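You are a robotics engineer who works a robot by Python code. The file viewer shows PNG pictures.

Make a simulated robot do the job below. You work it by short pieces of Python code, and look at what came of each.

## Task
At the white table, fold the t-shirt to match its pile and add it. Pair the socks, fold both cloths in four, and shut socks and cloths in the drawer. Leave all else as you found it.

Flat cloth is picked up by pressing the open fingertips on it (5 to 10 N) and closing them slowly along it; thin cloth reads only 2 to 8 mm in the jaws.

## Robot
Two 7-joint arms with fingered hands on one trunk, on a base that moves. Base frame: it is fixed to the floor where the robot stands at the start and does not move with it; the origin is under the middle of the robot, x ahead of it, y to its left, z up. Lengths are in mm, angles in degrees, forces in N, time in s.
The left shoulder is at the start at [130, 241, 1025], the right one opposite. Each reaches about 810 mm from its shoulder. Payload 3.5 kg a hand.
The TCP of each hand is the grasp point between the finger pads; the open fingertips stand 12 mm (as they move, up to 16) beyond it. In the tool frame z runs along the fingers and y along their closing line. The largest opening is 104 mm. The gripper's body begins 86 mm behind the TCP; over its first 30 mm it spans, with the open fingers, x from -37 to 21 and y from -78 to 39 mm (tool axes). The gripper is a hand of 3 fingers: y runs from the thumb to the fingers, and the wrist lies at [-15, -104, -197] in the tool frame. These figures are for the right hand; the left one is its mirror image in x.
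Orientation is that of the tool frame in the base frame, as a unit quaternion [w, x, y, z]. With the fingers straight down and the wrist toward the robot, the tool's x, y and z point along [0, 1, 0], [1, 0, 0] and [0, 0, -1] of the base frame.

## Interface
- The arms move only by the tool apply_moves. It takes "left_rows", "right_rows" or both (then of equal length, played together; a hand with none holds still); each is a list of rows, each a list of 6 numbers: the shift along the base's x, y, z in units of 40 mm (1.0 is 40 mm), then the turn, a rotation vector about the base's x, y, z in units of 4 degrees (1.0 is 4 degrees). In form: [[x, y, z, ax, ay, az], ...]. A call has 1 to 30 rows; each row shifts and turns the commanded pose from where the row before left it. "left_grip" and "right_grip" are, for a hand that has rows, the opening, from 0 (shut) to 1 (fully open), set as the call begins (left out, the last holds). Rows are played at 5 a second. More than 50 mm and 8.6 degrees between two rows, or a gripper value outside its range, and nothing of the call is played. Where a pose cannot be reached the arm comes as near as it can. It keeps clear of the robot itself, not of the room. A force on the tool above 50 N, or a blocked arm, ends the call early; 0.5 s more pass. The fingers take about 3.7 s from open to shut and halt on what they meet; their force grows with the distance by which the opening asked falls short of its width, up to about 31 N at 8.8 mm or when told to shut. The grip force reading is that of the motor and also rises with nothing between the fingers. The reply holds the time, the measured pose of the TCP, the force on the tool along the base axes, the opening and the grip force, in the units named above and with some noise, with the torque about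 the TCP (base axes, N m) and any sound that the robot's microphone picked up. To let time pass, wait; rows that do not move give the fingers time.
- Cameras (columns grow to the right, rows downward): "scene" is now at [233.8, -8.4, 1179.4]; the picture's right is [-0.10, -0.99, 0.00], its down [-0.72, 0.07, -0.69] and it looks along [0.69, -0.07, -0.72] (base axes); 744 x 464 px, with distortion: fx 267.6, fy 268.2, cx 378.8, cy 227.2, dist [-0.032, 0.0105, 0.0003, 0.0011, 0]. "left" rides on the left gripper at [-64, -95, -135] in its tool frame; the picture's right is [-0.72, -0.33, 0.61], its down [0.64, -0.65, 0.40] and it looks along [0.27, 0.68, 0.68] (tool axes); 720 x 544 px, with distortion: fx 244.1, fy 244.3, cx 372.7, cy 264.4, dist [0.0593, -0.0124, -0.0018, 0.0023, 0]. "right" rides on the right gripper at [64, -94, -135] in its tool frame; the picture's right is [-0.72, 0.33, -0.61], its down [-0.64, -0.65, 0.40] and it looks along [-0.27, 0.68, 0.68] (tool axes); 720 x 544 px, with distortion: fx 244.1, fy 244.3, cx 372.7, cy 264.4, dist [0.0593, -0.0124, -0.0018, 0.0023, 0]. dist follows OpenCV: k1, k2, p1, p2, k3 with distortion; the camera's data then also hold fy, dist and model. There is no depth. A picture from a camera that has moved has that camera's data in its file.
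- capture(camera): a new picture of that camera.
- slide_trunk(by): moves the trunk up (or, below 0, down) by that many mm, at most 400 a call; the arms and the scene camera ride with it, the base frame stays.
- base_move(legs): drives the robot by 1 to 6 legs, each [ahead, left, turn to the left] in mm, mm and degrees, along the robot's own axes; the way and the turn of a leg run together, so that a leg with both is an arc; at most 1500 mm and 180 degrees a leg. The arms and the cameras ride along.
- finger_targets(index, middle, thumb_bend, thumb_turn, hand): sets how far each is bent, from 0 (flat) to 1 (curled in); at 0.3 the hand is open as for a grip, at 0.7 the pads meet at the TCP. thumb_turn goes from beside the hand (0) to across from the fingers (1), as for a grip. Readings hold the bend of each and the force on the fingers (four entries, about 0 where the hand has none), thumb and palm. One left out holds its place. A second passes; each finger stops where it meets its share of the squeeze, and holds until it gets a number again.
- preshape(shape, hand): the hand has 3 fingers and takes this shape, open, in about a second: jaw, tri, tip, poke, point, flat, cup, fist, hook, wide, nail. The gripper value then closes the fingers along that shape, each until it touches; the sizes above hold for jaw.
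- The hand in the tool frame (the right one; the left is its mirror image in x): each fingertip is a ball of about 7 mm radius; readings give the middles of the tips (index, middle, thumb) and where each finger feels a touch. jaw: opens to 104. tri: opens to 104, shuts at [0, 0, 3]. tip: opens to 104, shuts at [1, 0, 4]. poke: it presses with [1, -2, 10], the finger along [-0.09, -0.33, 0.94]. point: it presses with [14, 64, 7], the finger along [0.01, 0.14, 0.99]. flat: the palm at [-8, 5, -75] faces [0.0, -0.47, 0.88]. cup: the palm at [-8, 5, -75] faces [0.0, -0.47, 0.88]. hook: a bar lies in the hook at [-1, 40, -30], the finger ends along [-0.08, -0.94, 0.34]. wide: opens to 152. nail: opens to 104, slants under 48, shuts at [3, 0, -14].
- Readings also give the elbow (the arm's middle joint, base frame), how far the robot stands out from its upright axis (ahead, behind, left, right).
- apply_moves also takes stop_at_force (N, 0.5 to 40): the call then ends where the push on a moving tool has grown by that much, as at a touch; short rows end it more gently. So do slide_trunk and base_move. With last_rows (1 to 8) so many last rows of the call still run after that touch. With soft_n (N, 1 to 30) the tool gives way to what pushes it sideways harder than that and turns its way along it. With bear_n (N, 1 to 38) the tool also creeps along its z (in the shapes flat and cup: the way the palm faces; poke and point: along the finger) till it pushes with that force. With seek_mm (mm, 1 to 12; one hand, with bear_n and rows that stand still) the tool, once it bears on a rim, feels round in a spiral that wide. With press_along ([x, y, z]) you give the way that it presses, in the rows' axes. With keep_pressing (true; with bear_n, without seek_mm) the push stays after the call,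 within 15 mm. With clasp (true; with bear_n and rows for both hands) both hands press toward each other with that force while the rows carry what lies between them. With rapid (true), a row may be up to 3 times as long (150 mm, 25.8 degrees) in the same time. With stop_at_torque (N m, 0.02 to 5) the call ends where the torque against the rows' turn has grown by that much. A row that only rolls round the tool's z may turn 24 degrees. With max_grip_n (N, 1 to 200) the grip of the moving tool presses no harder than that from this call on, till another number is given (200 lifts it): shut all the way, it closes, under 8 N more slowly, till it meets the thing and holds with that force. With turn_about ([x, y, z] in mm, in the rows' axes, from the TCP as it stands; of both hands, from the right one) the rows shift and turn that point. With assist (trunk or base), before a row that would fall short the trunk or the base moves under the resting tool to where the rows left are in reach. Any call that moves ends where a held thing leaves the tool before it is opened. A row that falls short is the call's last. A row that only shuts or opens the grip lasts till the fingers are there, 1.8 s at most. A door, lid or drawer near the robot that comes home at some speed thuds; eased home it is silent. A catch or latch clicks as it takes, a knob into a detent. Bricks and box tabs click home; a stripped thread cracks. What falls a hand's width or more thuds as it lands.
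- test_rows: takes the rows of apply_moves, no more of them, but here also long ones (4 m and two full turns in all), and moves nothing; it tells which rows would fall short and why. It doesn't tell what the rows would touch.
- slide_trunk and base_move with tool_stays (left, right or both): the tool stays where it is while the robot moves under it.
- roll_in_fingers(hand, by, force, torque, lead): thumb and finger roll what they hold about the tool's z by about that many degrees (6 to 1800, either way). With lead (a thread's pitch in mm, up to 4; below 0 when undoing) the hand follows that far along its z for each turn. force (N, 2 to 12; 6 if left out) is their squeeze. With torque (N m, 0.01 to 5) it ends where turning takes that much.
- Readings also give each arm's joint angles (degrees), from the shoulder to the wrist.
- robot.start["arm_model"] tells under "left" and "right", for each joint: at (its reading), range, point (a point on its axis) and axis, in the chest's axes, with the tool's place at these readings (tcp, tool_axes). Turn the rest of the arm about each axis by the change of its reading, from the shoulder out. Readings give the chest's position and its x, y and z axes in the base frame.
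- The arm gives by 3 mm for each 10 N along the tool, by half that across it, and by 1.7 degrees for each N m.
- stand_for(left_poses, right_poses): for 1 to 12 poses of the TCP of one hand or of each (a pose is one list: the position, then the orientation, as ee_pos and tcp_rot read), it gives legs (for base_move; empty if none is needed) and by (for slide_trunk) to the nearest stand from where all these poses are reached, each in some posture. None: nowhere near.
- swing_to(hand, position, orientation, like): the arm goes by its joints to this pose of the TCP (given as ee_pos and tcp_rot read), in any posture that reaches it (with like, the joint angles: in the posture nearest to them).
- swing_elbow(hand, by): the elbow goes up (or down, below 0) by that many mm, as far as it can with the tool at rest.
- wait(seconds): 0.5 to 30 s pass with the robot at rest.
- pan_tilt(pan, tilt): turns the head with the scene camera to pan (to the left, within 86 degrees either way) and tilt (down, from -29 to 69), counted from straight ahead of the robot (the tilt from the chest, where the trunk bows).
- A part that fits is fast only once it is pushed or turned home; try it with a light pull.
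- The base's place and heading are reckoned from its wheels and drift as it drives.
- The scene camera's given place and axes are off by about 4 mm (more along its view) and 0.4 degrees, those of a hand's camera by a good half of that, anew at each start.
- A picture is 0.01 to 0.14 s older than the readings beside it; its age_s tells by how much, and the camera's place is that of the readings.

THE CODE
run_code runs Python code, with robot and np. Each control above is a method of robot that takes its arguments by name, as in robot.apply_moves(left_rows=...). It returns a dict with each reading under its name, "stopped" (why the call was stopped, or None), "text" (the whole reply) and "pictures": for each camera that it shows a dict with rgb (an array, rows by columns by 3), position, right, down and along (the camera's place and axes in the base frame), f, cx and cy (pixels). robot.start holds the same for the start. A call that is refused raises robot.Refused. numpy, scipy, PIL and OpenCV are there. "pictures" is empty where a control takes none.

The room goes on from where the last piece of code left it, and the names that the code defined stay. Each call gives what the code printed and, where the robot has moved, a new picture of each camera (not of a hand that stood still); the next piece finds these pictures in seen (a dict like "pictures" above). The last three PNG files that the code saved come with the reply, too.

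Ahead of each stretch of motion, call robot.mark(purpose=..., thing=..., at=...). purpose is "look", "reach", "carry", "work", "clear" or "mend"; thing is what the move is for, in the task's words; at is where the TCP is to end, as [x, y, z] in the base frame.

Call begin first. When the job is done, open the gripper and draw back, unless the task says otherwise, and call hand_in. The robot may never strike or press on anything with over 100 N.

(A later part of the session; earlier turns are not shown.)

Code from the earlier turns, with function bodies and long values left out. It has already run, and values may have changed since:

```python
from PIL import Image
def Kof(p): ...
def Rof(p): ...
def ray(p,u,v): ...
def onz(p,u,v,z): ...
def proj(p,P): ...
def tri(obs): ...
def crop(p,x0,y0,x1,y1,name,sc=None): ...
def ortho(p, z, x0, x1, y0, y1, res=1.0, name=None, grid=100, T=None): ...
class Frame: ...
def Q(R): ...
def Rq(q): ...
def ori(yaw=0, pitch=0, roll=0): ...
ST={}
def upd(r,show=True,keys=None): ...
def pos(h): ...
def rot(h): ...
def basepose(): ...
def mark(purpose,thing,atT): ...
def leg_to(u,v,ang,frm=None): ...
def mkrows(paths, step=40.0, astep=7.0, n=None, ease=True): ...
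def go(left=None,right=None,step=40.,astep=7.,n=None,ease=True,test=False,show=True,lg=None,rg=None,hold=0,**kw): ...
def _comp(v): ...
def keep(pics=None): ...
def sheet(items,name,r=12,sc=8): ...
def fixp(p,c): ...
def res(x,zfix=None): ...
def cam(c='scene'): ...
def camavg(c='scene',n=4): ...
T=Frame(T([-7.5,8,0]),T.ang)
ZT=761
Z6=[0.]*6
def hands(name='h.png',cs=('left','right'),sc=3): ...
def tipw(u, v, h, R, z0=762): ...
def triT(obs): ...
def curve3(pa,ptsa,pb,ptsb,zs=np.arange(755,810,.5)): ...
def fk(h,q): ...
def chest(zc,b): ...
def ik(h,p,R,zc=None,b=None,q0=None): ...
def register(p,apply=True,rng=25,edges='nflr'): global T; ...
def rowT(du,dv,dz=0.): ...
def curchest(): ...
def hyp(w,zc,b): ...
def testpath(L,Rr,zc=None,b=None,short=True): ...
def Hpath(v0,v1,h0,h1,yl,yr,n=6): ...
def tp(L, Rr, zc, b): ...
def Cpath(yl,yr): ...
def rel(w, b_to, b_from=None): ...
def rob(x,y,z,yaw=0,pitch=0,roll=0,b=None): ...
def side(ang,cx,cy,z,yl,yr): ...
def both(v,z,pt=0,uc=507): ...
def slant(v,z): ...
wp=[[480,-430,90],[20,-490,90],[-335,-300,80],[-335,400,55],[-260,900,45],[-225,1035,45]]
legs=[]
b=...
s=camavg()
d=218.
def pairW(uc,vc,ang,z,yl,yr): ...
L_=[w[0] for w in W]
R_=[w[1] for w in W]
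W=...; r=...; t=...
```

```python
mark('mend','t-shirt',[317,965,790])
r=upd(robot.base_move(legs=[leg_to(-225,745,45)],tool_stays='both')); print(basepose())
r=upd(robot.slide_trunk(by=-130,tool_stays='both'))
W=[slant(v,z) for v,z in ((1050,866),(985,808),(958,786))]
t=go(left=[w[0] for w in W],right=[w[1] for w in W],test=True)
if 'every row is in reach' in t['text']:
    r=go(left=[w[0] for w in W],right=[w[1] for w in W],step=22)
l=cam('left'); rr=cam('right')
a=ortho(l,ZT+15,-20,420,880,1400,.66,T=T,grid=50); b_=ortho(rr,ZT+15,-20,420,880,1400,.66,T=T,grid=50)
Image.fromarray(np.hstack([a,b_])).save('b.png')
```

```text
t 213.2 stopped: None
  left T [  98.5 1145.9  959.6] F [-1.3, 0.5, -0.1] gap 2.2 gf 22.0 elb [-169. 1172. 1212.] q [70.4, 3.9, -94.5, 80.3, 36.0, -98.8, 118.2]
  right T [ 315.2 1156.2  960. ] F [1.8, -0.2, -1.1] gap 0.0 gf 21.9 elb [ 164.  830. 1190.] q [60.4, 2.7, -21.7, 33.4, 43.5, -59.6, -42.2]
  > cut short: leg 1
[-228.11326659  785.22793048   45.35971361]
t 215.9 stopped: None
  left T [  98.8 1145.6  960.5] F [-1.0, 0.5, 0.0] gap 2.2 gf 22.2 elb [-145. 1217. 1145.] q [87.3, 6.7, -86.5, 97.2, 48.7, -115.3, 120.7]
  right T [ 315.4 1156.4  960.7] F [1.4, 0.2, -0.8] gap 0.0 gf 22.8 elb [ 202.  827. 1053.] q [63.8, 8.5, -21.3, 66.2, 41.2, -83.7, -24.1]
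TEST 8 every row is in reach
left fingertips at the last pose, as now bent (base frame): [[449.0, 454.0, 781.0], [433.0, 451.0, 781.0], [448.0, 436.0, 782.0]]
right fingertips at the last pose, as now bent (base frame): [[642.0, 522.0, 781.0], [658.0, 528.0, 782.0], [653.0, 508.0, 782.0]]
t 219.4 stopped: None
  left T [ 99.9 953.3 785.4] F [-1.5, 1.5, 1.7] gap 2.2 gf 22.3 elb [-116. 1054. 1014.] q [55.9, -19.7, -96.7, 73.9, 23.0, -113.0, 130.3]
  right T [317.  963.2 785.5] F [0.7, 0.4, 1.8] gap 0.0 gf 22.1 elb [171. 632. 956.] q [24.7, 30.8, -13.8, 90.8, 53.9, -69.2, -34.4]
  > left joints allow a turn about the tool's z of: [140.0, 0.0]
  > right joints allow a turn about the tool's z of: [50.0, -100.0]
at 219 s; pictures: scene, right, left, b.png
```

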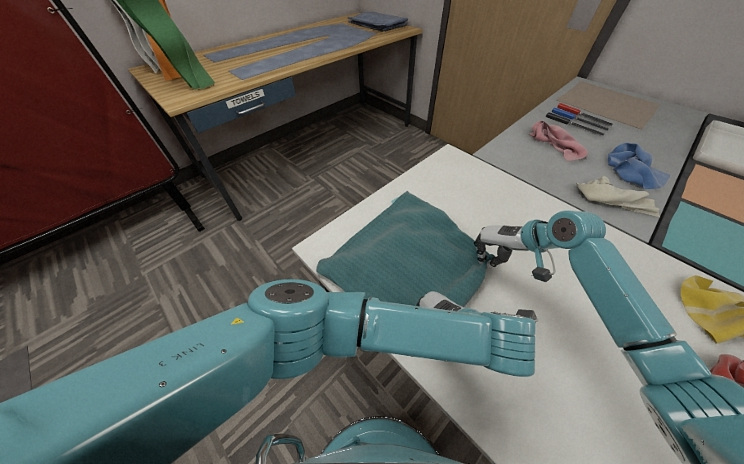

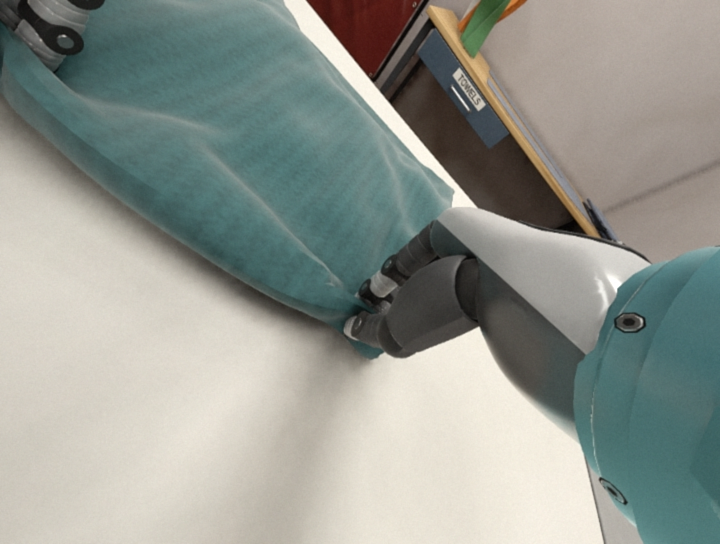

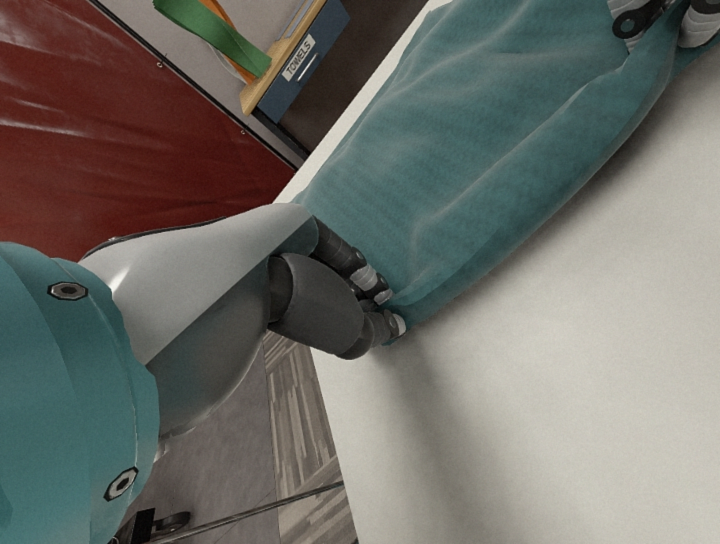

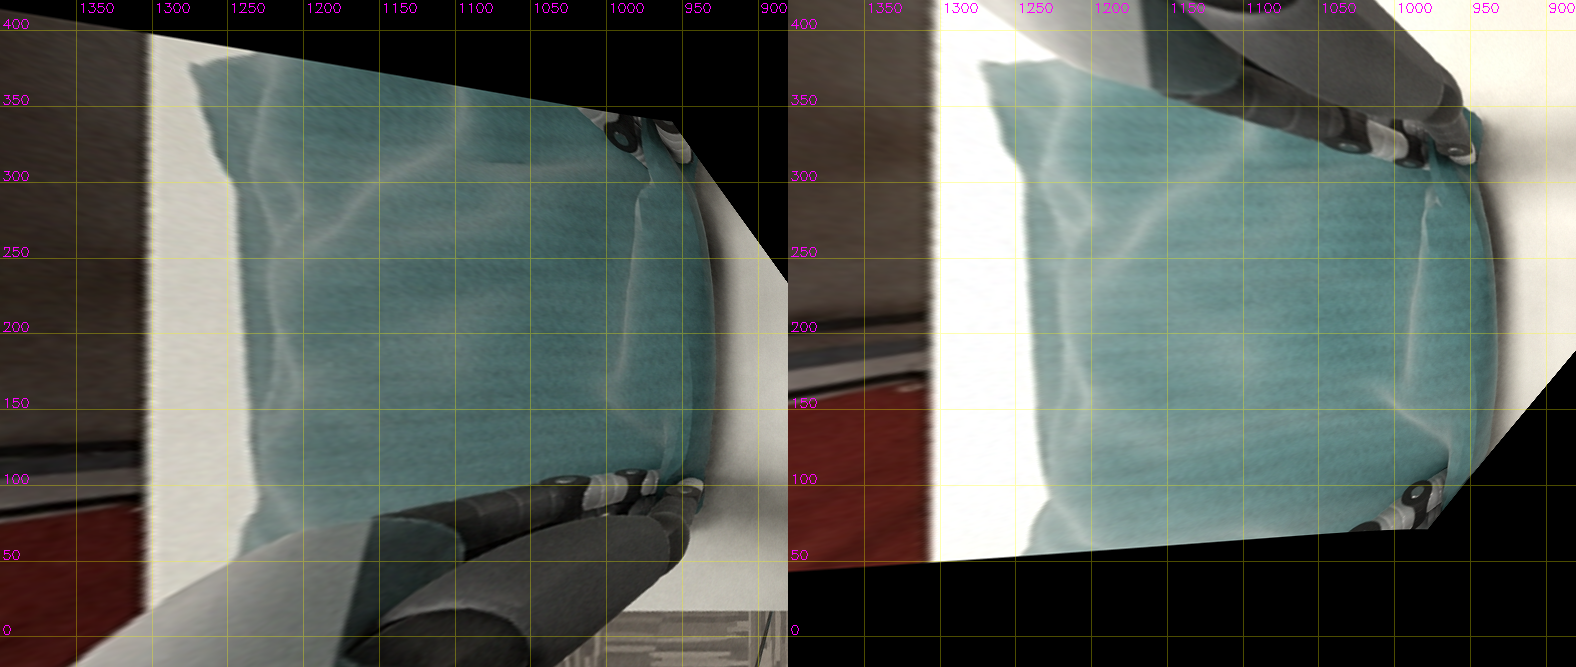

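```python
pl,pr=pos('left'),pos('right')
mark('mend','t-shirt',[340,1240,790])
upd(robot.apply_moves(left_rows=[Z6]*3,right_rows=[Z6]*3,left_grip=.35,right_grip=.35),False)
bD=[-300,1130,0]
wl=rel(([70,1260,910],ori(-40)),bD); wr=rel(([330,1150,910],ori(35)),bD)
L_=[(pl+[0,-5,60],None),([60,1060,900],ori(50)),wl]; R_=[(pr+[0,-5,60],None),([290,1080,900],ori(85)),wr]
print(wl[0],wr[0])
t=go(left=L_,right=R_,test=True)
if 'every row is in reach' in t['text']:
    r=go(left=L_,right=R_)
    r=upd(robot.base_move(legs=[leg_to(*bD)])); print(basepose())
    s=camavg(); register(s)
    l=cam('left'); rr=cam('right')
    ortho(s,ZT+12,-50,450,850,1400,.5,'a.png',T=T,grid=50)
    a=ortho(l,ZT+15,-20,420,880,1400,.66,T=T,grid=50); b_=ortho(rr,ZT+15,-20,420,880,1400,.66,T=T,grid=50)
    Image.fromarray(np.hstack([a,b_])).save('b.png')
```

```text
[ -60.6306433  1139.83978998  910.        ] [ 200.32781171 1247.54626499  910.        ]
TEST 16 every row is in reach
left fingertips at the last pose, as now bent (base frame): [[261.0, 580.0, 906.0], [254.0, 595.0, 906.0], [212.0, 565.0, 907.0]]
right fingertips at the last pose, as now bent (base frame): [[442.0, 780.0, 906.0], [459.0, 783.0, 906.0], [455.0, 731.0, 907.0]]
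t 224.5 stopped: None
  left T [ -60.8 1140.1  910.3] F [0.2, -1.1, -1.2] gap 37.8 gf 0.0 elb [-386. 1301. 1186.] q [97.6, 56.5, -113.4, 140.7, 38.2, -52.9, 61.8]
  right T [ 200.2 1247.8  909.6] F [0.8, -0.1, -0.5] gap 36.7 gf 0.0 elb [ 157.  871. 1051.] q [64.6, -2.0, -42.8, 60.6, 32.7, -69.4, 4.1]
  > left joints allow a turn about the tool's z of: [30.0, -20.0]
  > right joints allow a turn about the tool's z of: [70.0, -40.0]
t 227.2 stopped: None
  left T [  70.8 1260.2  909.9] F [-0.6, 0.0, -0.5] gap 37.8 gf 0.1 elb [ -45. 1603. 1186.] q [97.6, 56.4, -113.4, 140.6, 38.2, -53.1, 61.9]
  right T [ 331.7 1152.1  909.4] F [0.7, -0.8, 0.1] gap 36.7 gf 0.0 elb [  34.  916. 1051.] q [64.5, -1.9, -42.7, 60.8, 32.7, -69.4, 4.0]
[-2.98350176e+02  1.12509783e+03  7.59713611e-01]
reg [ 3.07 -5.17 -0.13] {'n': (20, -0.5), 'f': (14, -3.6), 'l': (30, 0.0), 'r': (0, 0.0)}
at 227 s; pictures: scene, right, left, a.png, b.png
```

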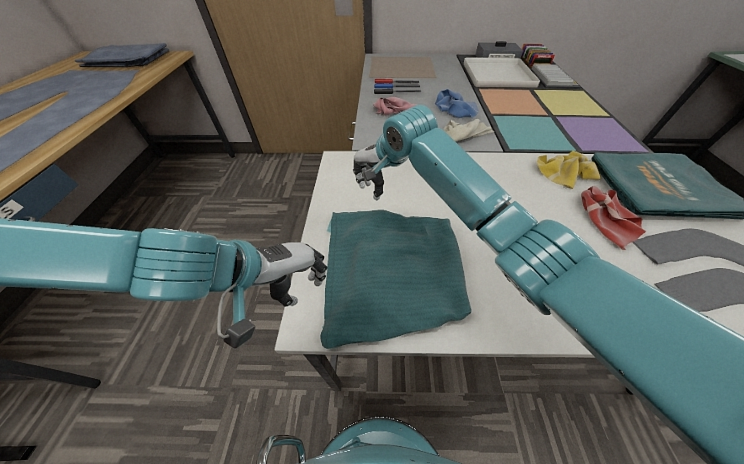

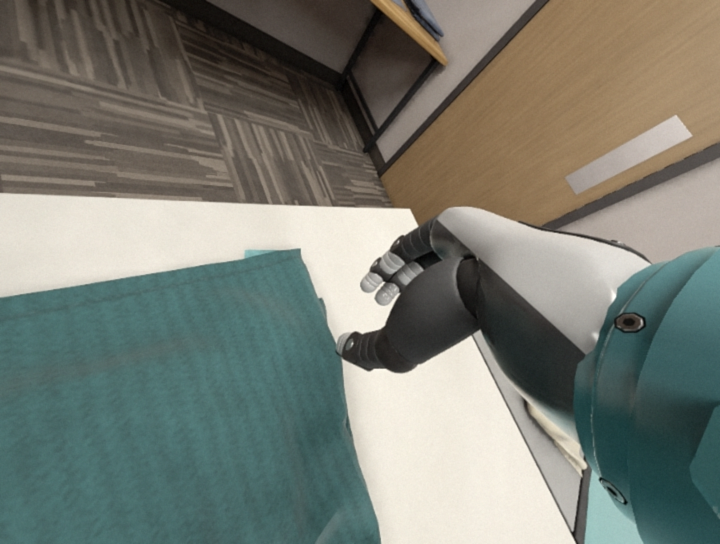

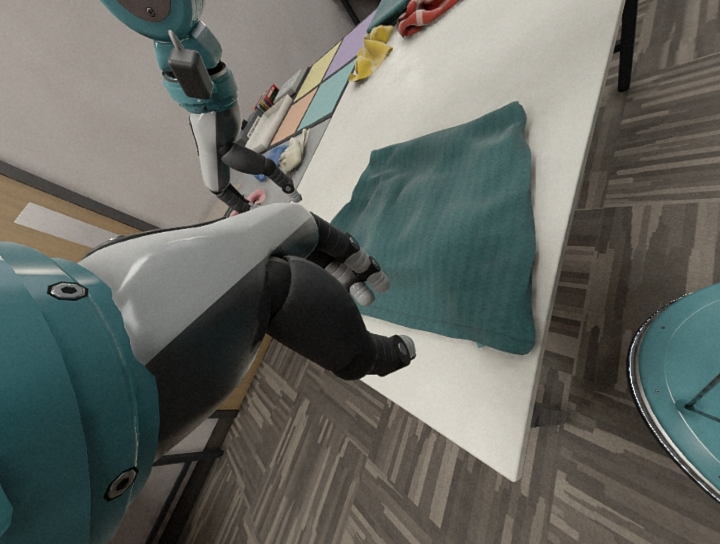

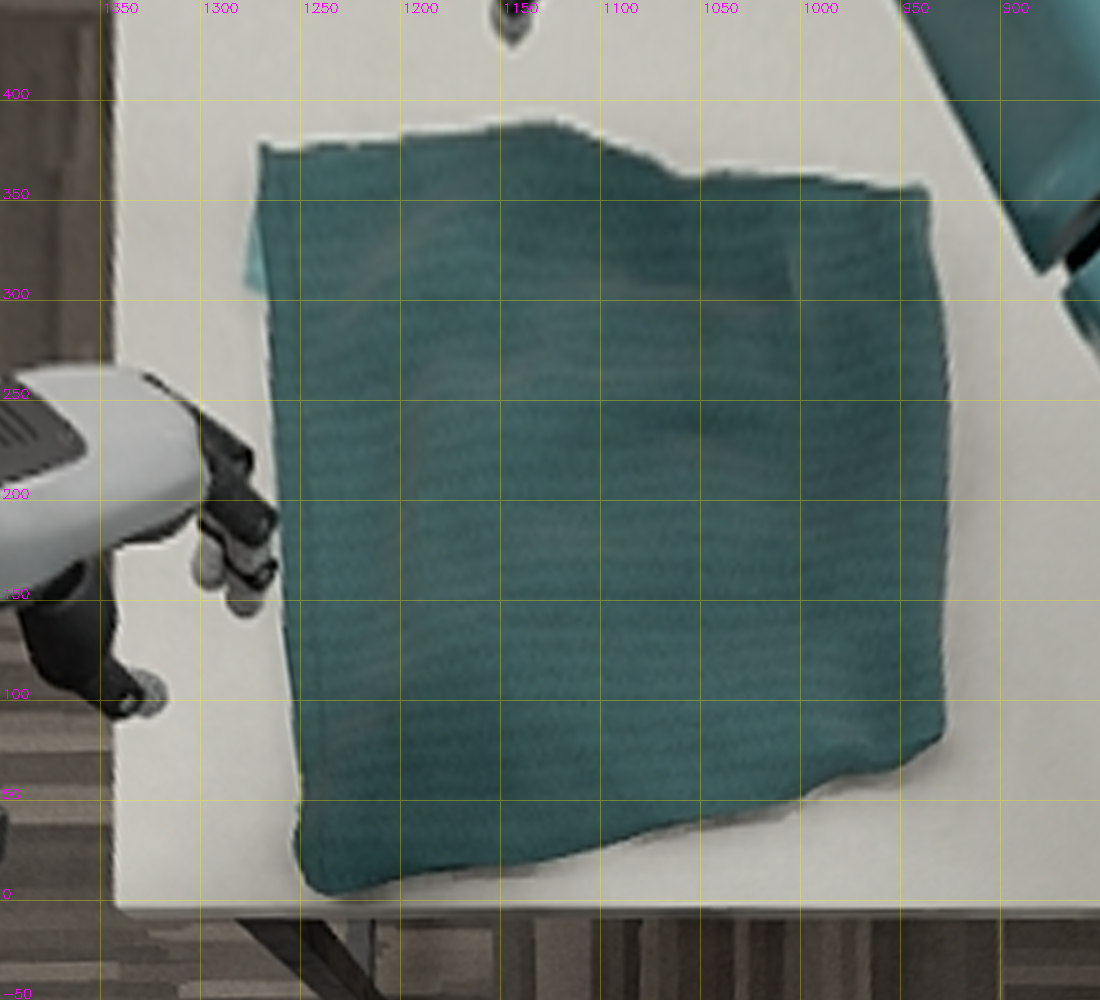

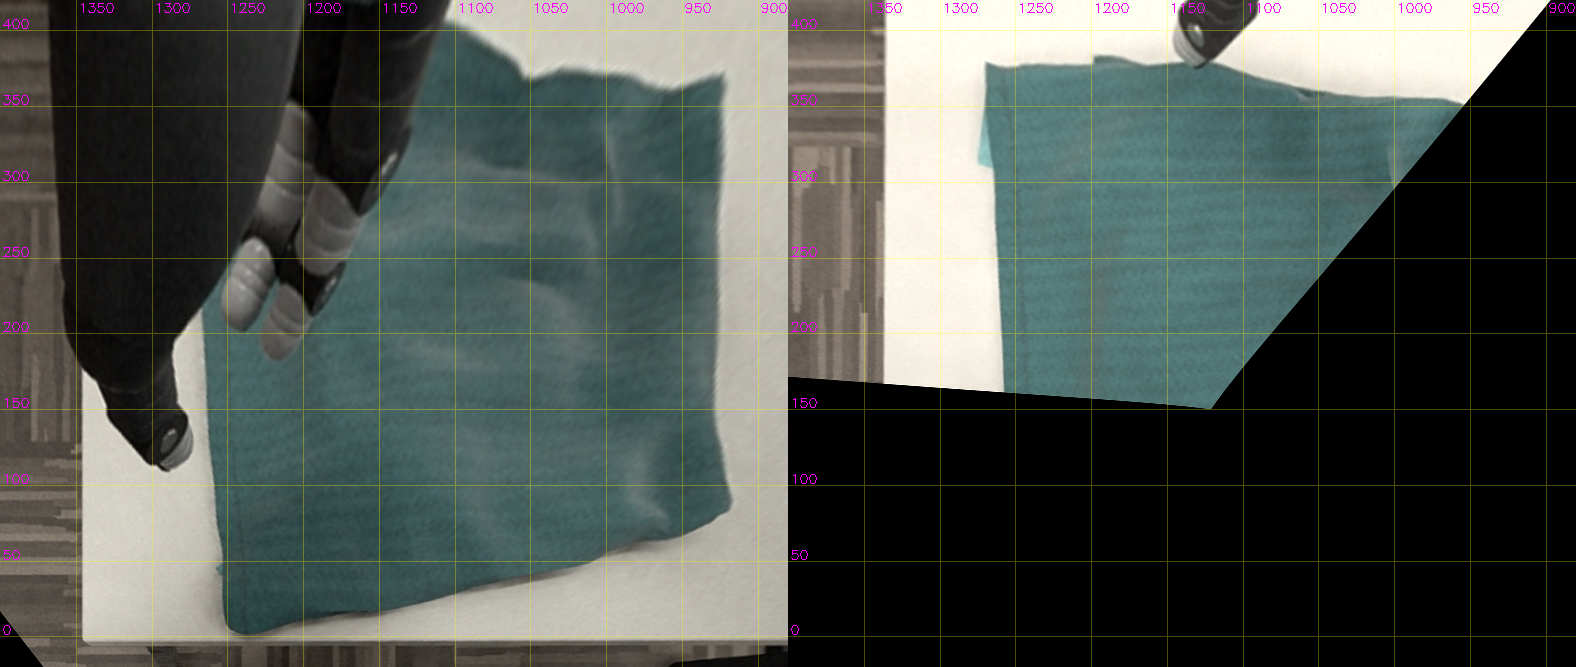

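```python
l=camavg('left'); rr=camavg('right')
crop(l,330,80,570,380,'a.png',4); crop(rr,100,220,420,544,'b.png',3)
```

```text
at 227 s; pictures: a.png, b.png
```

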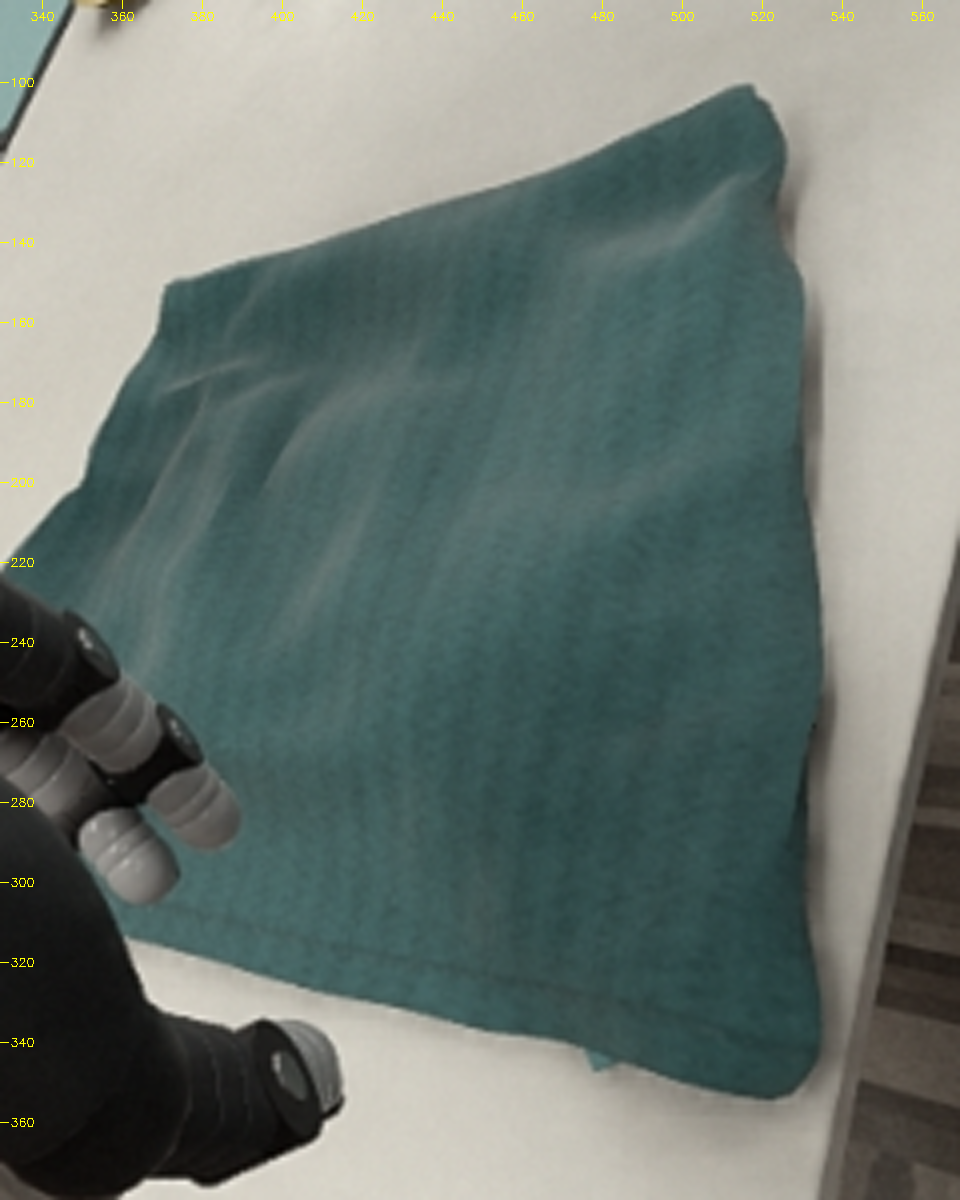

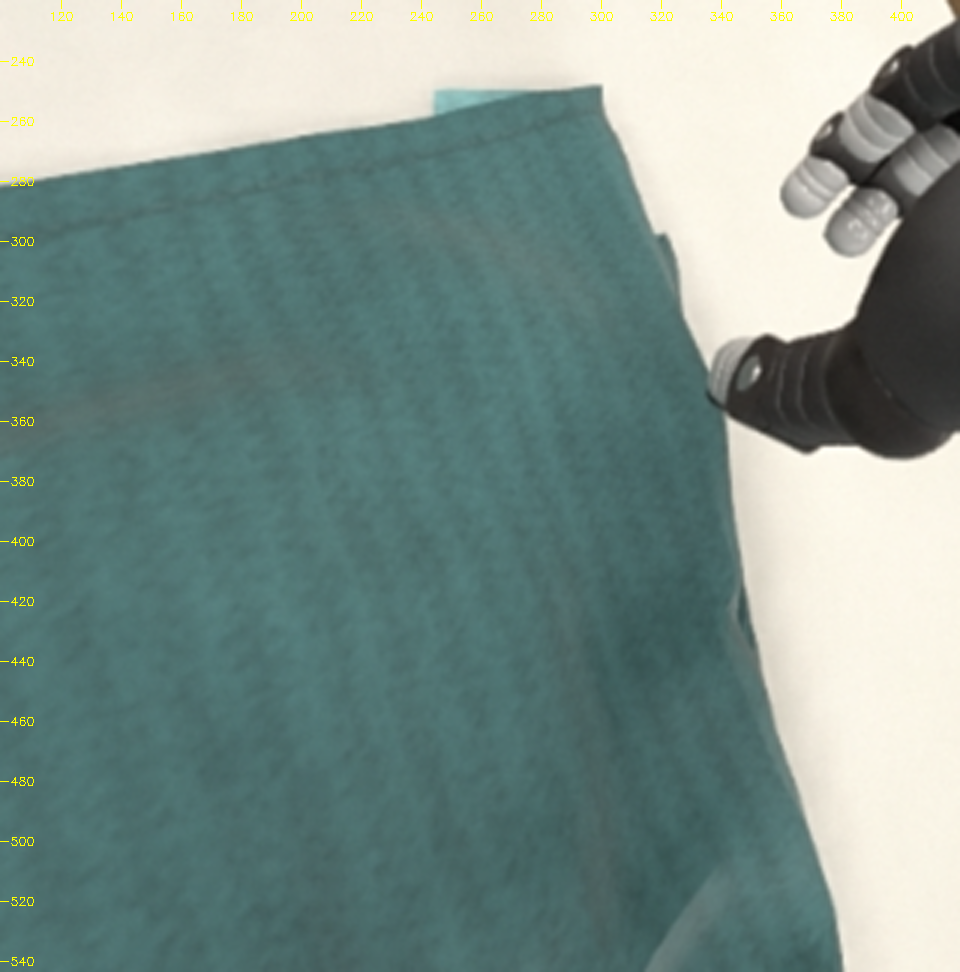

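```python
print(basepose(),ST['chest position'])
def Opath(pts):
    return [([ul,v+dl,z],ori(yl)) for ul,ur_,v,dl,z,yl,yr in pts],[([ur_,v,z],ori(yr)) for ul,ur_,v,dl,z,yl,yr in pts]
up=[(48,335,1245,-13,800,-45,45),(48,335,1245,-13,774,-45,45),(70,320,1180,-8,850,-45,40),(85,320,1050,0,970,-45,20),(90,322,930,0,1075,-45,0)]
dn=[(90,322,930,0,1075,-45,30),(90,322,780,0,935,-45,10),(90,325,630,0,790,-45,0)]
for zc in(1202,1160,1130):
    for b in ([-301,1130,0],[-301,1150,0],[-280,1150,0]):
        print(zc,b,tp(*Opath(up),zc,b))
    for b in ([-301,810,0],[-301,830,0]):
        print(zc,b,'dn',tp(*Opath(dn),zc,b))
```

```text
[-3.02465554e+02  1.12878589e+03  8.90587877e-01] [59.8, 503.7, 1200.0]
1202 [-301, 1130, 0] [('right', 'row 2, 3, 4 ', 'the arm is stretched', '27.0')]
1202 [-301, 1150, 0] [('right', 'row 2, 3 ', 'the arm is stretched', '17.0')]
1202 [-280, 1150, 0] [('right', 'row 3 ', 'the arm is stretched', '17.0')]
1202 [-301, 810, 0] dn []
1202 [-301, 830, 0] dn []
1160 [-301, 1130, 0] [('right', 'row 3 ', 'joint 2 at its end (1 is at the shoulder)', '17.0')]
1160 [-301, 1150, 0] []
1160 [-280, 1150, 0] []
1160 [-301, 810, 0] dn []
1160 [-301, 830, 0] dn []
1130 [-301, 1130, 0] []
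1130 [-301, 1150, 0] []
1130 [-280, 1150, 0] [('left', 'row 2, 5, 6 ', 'joint 4 at its end (1 is at the shoulder)', '22.0')]
1130 [-301, 810, 0] dn []
1130 [-301, 830, 0] dn []
at 227 s; pictures: scene
```

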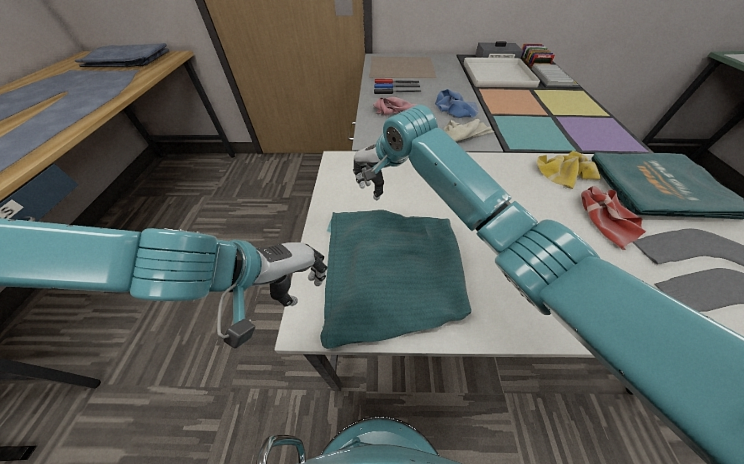

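```python
mark('mend','t-shirt',[335,1245,775])
r=upd(robot.slide_trunk(by=-70),False)
L_=[([50,1234,810],ori(-45)),([50,1234,779],ori(-45))]; R_=[([333,1240,815],ori(45)),([333,1245,779],ori(45))]
t=go(left=L_,right=R_,test=True)
if 'every row is in reach' in t['text']:
    go(left=L_,right=R_,step=25,lg=.37,rg=.37)
    upd(robot.apply_moves(left_rows=[Z6]*4,right_rows=[Z6]*4,bear_n=6))
    r=upd(robot.apply_moves(left_rows=[rowT(1.5,-1.5)]*6+[Z6]*3,right_rows=[rowT(-1.5,-1.5)]*6+[Z6]*3,bear_n=6,left_grip=0,right_grip=0,max_grip_n=16))
    print(r['left_fingertips'],r['right_fingertips'])
    pl,pr=pos('left'),pos('right')
    r=go(left=[(pl+[2,-8,20],None),([70,1172,850],None)],right=[(pr+[-2,-8,20],None),([320,1180,850],ori(40))],step=18)
    print(r['left_fingertips'],r['right_fingertips'])
```

```text
TEST 4 left hand would fall short: row 1 (row 1: joint 4 at its end (1 is at the shoulder); short by 8.0 mm and 1.0 degrees; another posture of the arm reaches the last pose; with assist the robot looks for a place from which the rows are in reach)
left fingertips at the last pose, as now bent (base frame): [[338.0, 679.0, 774.0], [346.0, 694.0, 774.0], [296.0, 708.0, 775.0]]
right fingertips at the last pose, as now bent (base frame): [[591.0, 816.0, 774.0], [606.0, 808.0, 774.0], [573.0, 768.0, 776.0]]
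at 229 s; pictures: scene, right, left
```

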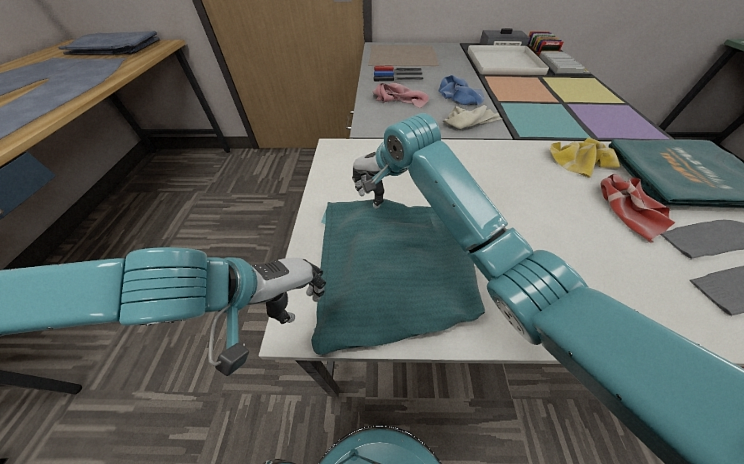

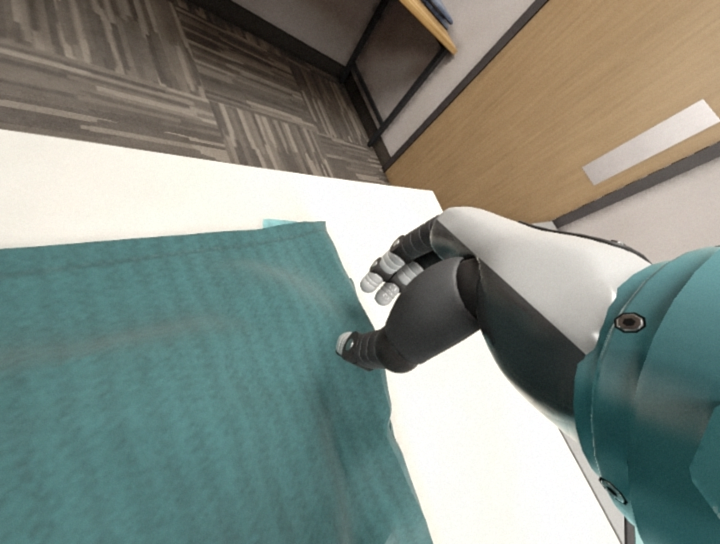

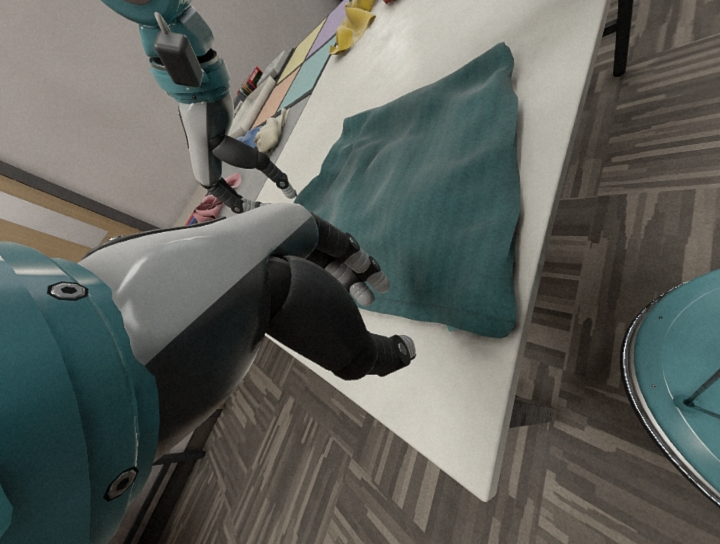

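```python
mark('mend','t-shirt',[335,1245,775])
L_=[([58,1240,805],ori(-55)),([52,1234,779],ori(-55))]; R_=[([333,1240,815],ori(45)),([333,1245,779],ori(45))]
L2=[([56,1222,795],ori(-62)),([85,1172,850],ori(-68))]; R2=[([326,1232,795],ori(45)),([322,1180,850],ori(40))]
t=go(left=L_+L2,right=R_+R2,test=True)
if 'every row is in reach' in t['text']:
    go(left=L_,right=R_,step=25,lg=.37,rg=.37)
    upd(robot.apply_moves(left_rows=[Z6]*4,right_rows=[Z6]*4,bear_n=6))
    r=upd(robot.apply_moves(left_rows=[rowT(1.2,-1.7)]*6+[Z6]*3,right_rows=[rowT(-1.5,-1.5)]*6+[Z6]*3,bear_n=6,left_grip=0,right_grip=0,max_grip_n=16))
    print(r['left_fingertips'],r['right_fingertips'])
    r=go(left=[([64,1215,795],ori(-62)),L2[1]],right=[([323,1228,795],ori(45)),R2[1]],step=18)
    print(r['left_fingertips'],r['right_fingertips'])
```

```text
TEST 8 every row is in reach
left fingertips at the last pose, as now bent (base frame): [[382.0, 624.0, 845.0], [395.0, 635.0, 845.0], [354.0, 667.0, 846.0]]
right fingertips at the last pose, as now bent (base frame): [[603.0, 750.0, 846.0], [617.0, 741.0, 846.0], [580.0, 704.0, 847.0]]
t 230.3 stopped: None
  left T [  51.8 1233.8  778.1] F [-0.5, -1.1, -0.3] gap 39.2 gf 0.0 elb [ -54. 1599. 1012.] q [66.3, 54.4, -89.5, 136.5, 35.4, -53.8, 34.9]
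  right T [ 332.6 1245.6  778.7] F [1.0, -1.3, -0.2] gap 38.2 gf 0.1 elb [  53.  988. 1012.] q [75.1, -13.9, -60.9, 34.0, 48.9, -49.7, -2.5]
  > left joints allow a turn about the tool's z of: [230.0, -70.0]
  > right joints allow a turn about the tool's z of: [40.0, -10.0]
t 231.7 stopped: None
  left T [  52.4 1233.3  775.3] F [-0.8, -1.1, 6.8] gap 37.4 gf 0.1 elb [ -56. 1600. 1010.] q [65.6, 54.5, -89.5, 136.0, 34.5, -52.7, 34.8]
  right T [ 333.  1245.6  775.6] F [0.7, -1.4, 5.7] gap 38.5 gf 0.1 elb [  53.  990. 1012.] q [75.0, -14.4, -60.6, 32.6, 49.1, -48.9, -3.4]
  > left_mean force: [-0.62, -1.25, 4.02]
  > right_mean force: [0.76, -1.48, 4.1]
  > left joints allow a turn about the tool's z of: [230.0, -70.0]
  > right joints allow a turn about the tool's z of: [40.0, 0.0]
t 234.1 stopped: None
  left T [  59.1 1222.7  775.8] F [-0.5, -0.8, 5.9] gap 0.0 gf 15.7 elb [ -44. 1590. 1006.] q [66.3, 51.6, -89.0, 134.4, 35.5, -54.4, 35.0]
  right T [ 324.3 1237.6  775.5] F [0.4, -0.3, 6.5] gap 0.0 gf 15.9 elb [ 53. 968. 998.] q [72.7, -9.9, -61.9, 42.3, 46.3, -51.8, 1.3]
  > left_mean force: [-0.17, -1.44, 6.32]
  > right_mean force: [0.82, -0.09, 6.26]
  > left joints allow a turn about the tool's z of: [230.0, -70.0]
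  > right joints allow a turn about the tool's z of: [50.0, -10.0]
[[-3.1, 3.7, 3.2], [10.6, 3.2, 4.7], [1.0, -13.3, 3.4]] [[5.8, -3.0, 2.2], [-10.7, 1.7, 3.9], [-0.5, -8.0, 3.3]]
t 236.1 stopped: None
  left T [  85.  1173.5  846.8] F [-0.8, -1.2, -1.4] gap 0.0 gf 16.1 elb [  15. 1550. 1044.] q [81.2, 41.6, -86.2, 129.2, 59.3, -57.6, 22.0]
  right T [ 321.8 1178.3  845.6] F [0.7, -1.8, -0.5] gap 0.0 gf 16.3 elb [  77.  882. 1027.] q [80.5, 7.0, -71.4, 67.5, 53.8, -60.5, 18.6]
  > left joints allow a turn about the tool's z of: [80.0, -130.0]
  > right joints allow a turn about the tool's z of: [80.0, -40.0]
[[-3.1, 3.7, 3.2], [10.0, 3.4, 4.0], [1.0, -12.5, 3.7]] [[5.8, -1.9, 2.2], [-11.3, 1.9, 5.2], [-0.5, -8.0, 3.3]]
at 236 s; pictures: scene, right, left
```

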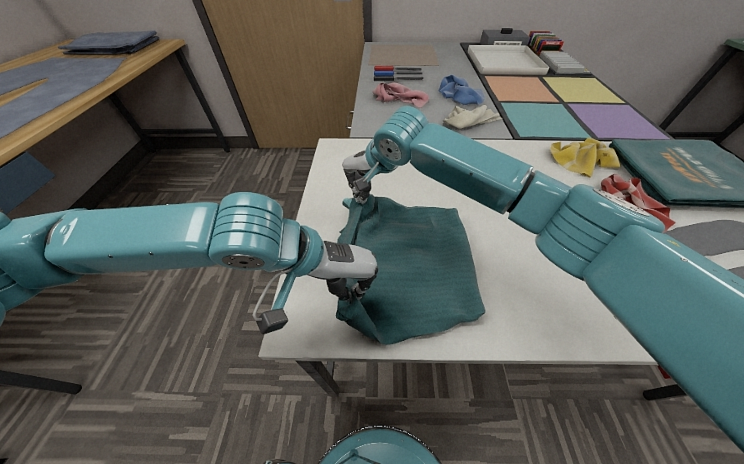

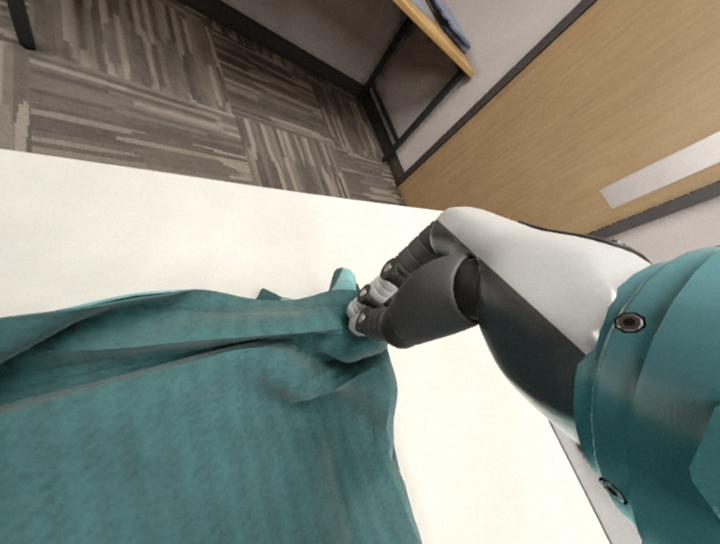

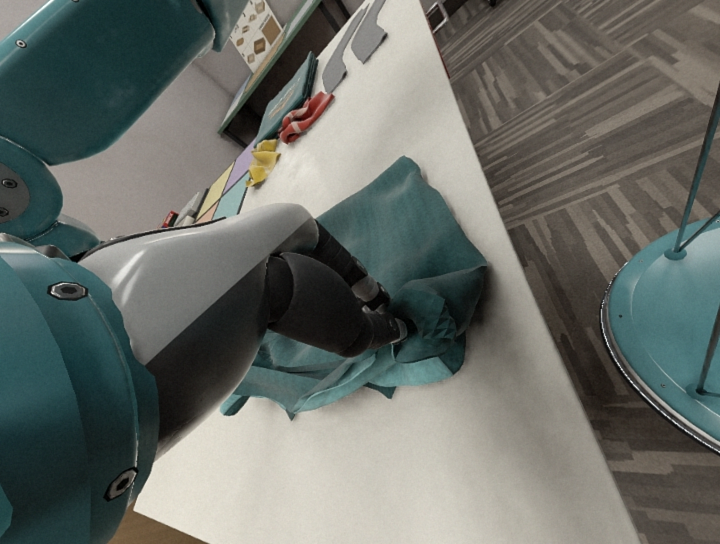

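```python
L_=[([88,1050,965],ori(-60)),([90,930,1072],ori(-50))]; R_=[([322,1050,965],ori(20)),([324,930,1072],ori(10))]
mark('mend','t-shirt',[324,620,790])
t=go(left=L_,right=R_,test=True)
if 'every row is in reach' in t['text']:
    r=go(left=L_,right=R_,step=32)
    if not r['stopped']:
        r=upd(robot.base_move(legs=[leg_to(-305,830,0)],tool_stays='both')); print(basepose())
```

```text
TEST 11 every row is in reach
left fingertips at the last pose, as now bent (base frame): [[449.0, 413.0, 1068.0], [456.0, 424.0, 1068.0], [437.0, 424.0, 1068.0]]
right fingertips at the last pose, as now bent (base frame): [[666.0, 492.0, 1070.0], [678.0, 479.0, 1067.0], [664.0, 483.0, 1068.0]]
t 239.3 stopped: None
  left T [  90.2  929.5 1072. ] F [-1.0, -1.2, -0.9] gap 0.0 gf 15.8 elb [  59. 1297. 1235.] q [122.5, -9.1, -81.5, 89.7, 81.3, -71.6, 54.3]
  right T [ 323.4  930.1 1071.9] F [-0.2, -0.2, 0.1] gap 0.0 gf 16.0 elb [  50.  730. 1126.] q [97.9, 36.6, -56.4, 88.6, 63.0, -91.4, 33.7]
  > left joints allow a turn about the tool's z of: [80.0, -50.0]
  > right joints allow a turn about the tool's z of: [100.0, -80.0]
t 246.2 stopped: None
  left T [  92.4  926.7 1071.8] F [-0.6, -1.2, -1.1] gap 0.0 gf 15.7 elb [  -7. 1282. 1186.] q [115.1, 50.7, -72.2, 131.8, 94.4, -74.1, 36.5]
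  right T [ 326.2  926.6 1072.1] F [-0.1, -0.5, 0.2] gap 0.0 gf 16.1 elb [  68.  685. 1173.] q [108.1, -14.4, -64.5, 45.9, 50.6, -85.9, 45.1]
[-3.05387735e+02  8.27351867e+02 -2.09412123e-01]
at 246 s; pictures: scene, right, left
```

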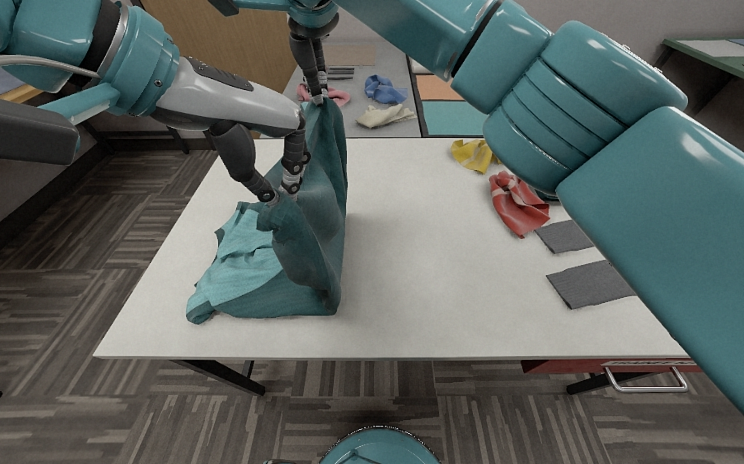

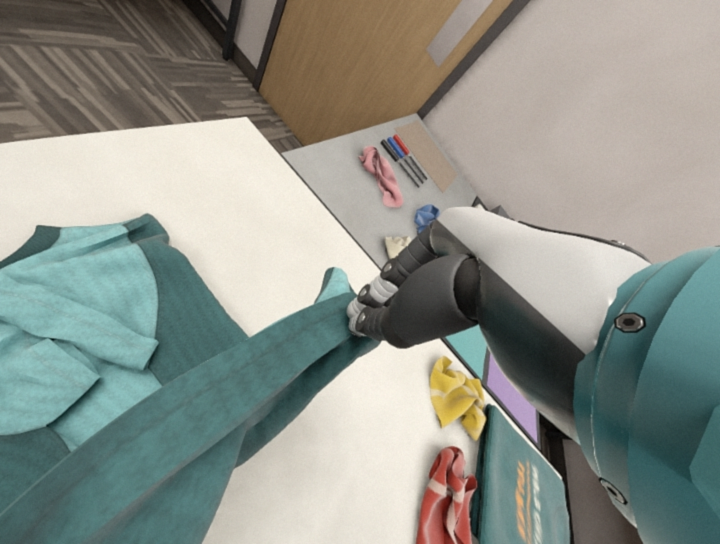

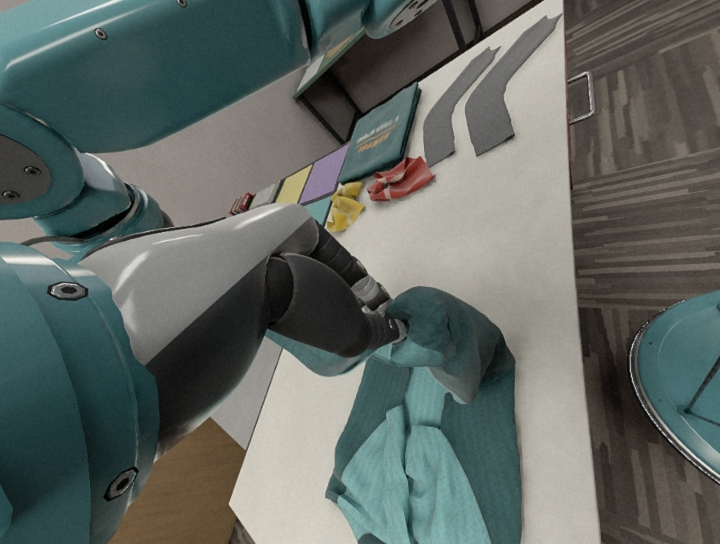

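```python
L_=[([88,780,935],ori(-50)),([78,660,822],ori(-50)),([72,618,787],ori(-50))]; R_=[([326,780,935],ori(15)),([330,665,822],ori(15)),([334,628,787],ori(15))]
t=go(left=L_,right=R_,test=True)
if 'every row is in reach' in t['text']:
    r=go(left=L_,right=R_,step=30)
    pl,pr=pos('left'),pos('right')
    upd(robot.apply_moves(left_rows=[Z6]*2,right_rows=[Z6]*2,left_grip=.3,right_grip=.3),False)
    L_=[(pl+[0,-25,0],None),(pl+[10,-30,70],None),([150,900,900],ori(-30)),([200,1150,900],ori(-10))]
    R_=[(pr+[0,-30,0],None),(pr+[0,-45,70],None),([280,520,900],ori(10)),([220,500,900],ori(10))]
    t=go(left=L_,right=R_,test=True)
    if 'every row is in reach' in t['text']:
        r=go(left=L_,right=R_,step=35)
s=camavg(); register(s); ortho(s,ZT+6,-50,550,500,1400,0.65,'a.png',T=T,grid=50)
```

```text
TEST 13 every row is in reach
left fingertips at the last pose, as now bent (base frame): [[525.0, 110.0, 783.0], [532.0, 121.0, 782.0], [513.0, 122.0, 783.0]]
right fingertips at the last pose, as now bent (base frame): [[766.0, 207.0, 785.0], [778.0, 194.0, 783.0], [765.0, 197.0, 784.0]]
t 250.5 stopped: None
  left T [ 72.3 617.7 787.4] F [-1.1, -0.2, -0.4] gap 0.0 gf 15.6 elb [ 46. 986. 990.] q [73.8, -9.8, -93.7, 90.6, 32.9, -69.1, 56.5]
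  right T [333.9 628.2 786.8] F [-0.3, -0.2, 0.8] gap 0.0 gf 15.7 elb [  19.  417. 1032.] q [78.3, 38.8, -81.4, 82.9, 50.8, -50.4, 38.2]
  > left joints allow a turn about the tool's z of: [90.0, -40.0]
  > right joints allow a turn about the tool's z of: [110.0, -70.0]
TEST 21 every row is in reach
left fingertips at the last pose, as now bent (base frame): [[510.0, 657.0, 895.0], [508.0, 674.0, 895.0], [463.0, 657.0, 896.0]]
right fingertips at the last pose, as now bent (base frame): [[714.0, 60.0, 898.0], [721.0, 45.0, 898.0], [694.0, 45.0, 901.0]]
t 253.2 stopped: stopped in row 3 (right hand): the held thing left the tool; the commanded pose is now the measured one
  left T [ 75.4 588.7 820.6] F [-0.5, -0.9, -1.5] gap 32.4 gf 0.1 elb [  41.  957. 1001.] q [75.0, -15.4, -88.8, 85.5, 35.3, -72.1, 52.8]
  right T [333.  589.3 820.2] F [0.1, -0.1, -0.4] gap 29.2 gf 0.1 elb [   6.  392. 1049.] q [80.7, 44.8, -79.4, 85.7, 56.8, -51.9, 32.3]
  > left joints allow a turn about the tool's z of: [70.0, -20.0]
  > right joints allow a turn about the tool's z of: [110.0, -70.0]
  > stopped in row 3 (right hand): the held thing left the tool; the commanded pose is now the measured one
reg [ 1.82 -0.59 -0.18] {'n': (19, -0.5), 'f': (31, -3.7), 'l': (27, 0.0), 'r': (0, 0.0)}
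at 253 s; pictures: scene, right, left, a.png
```

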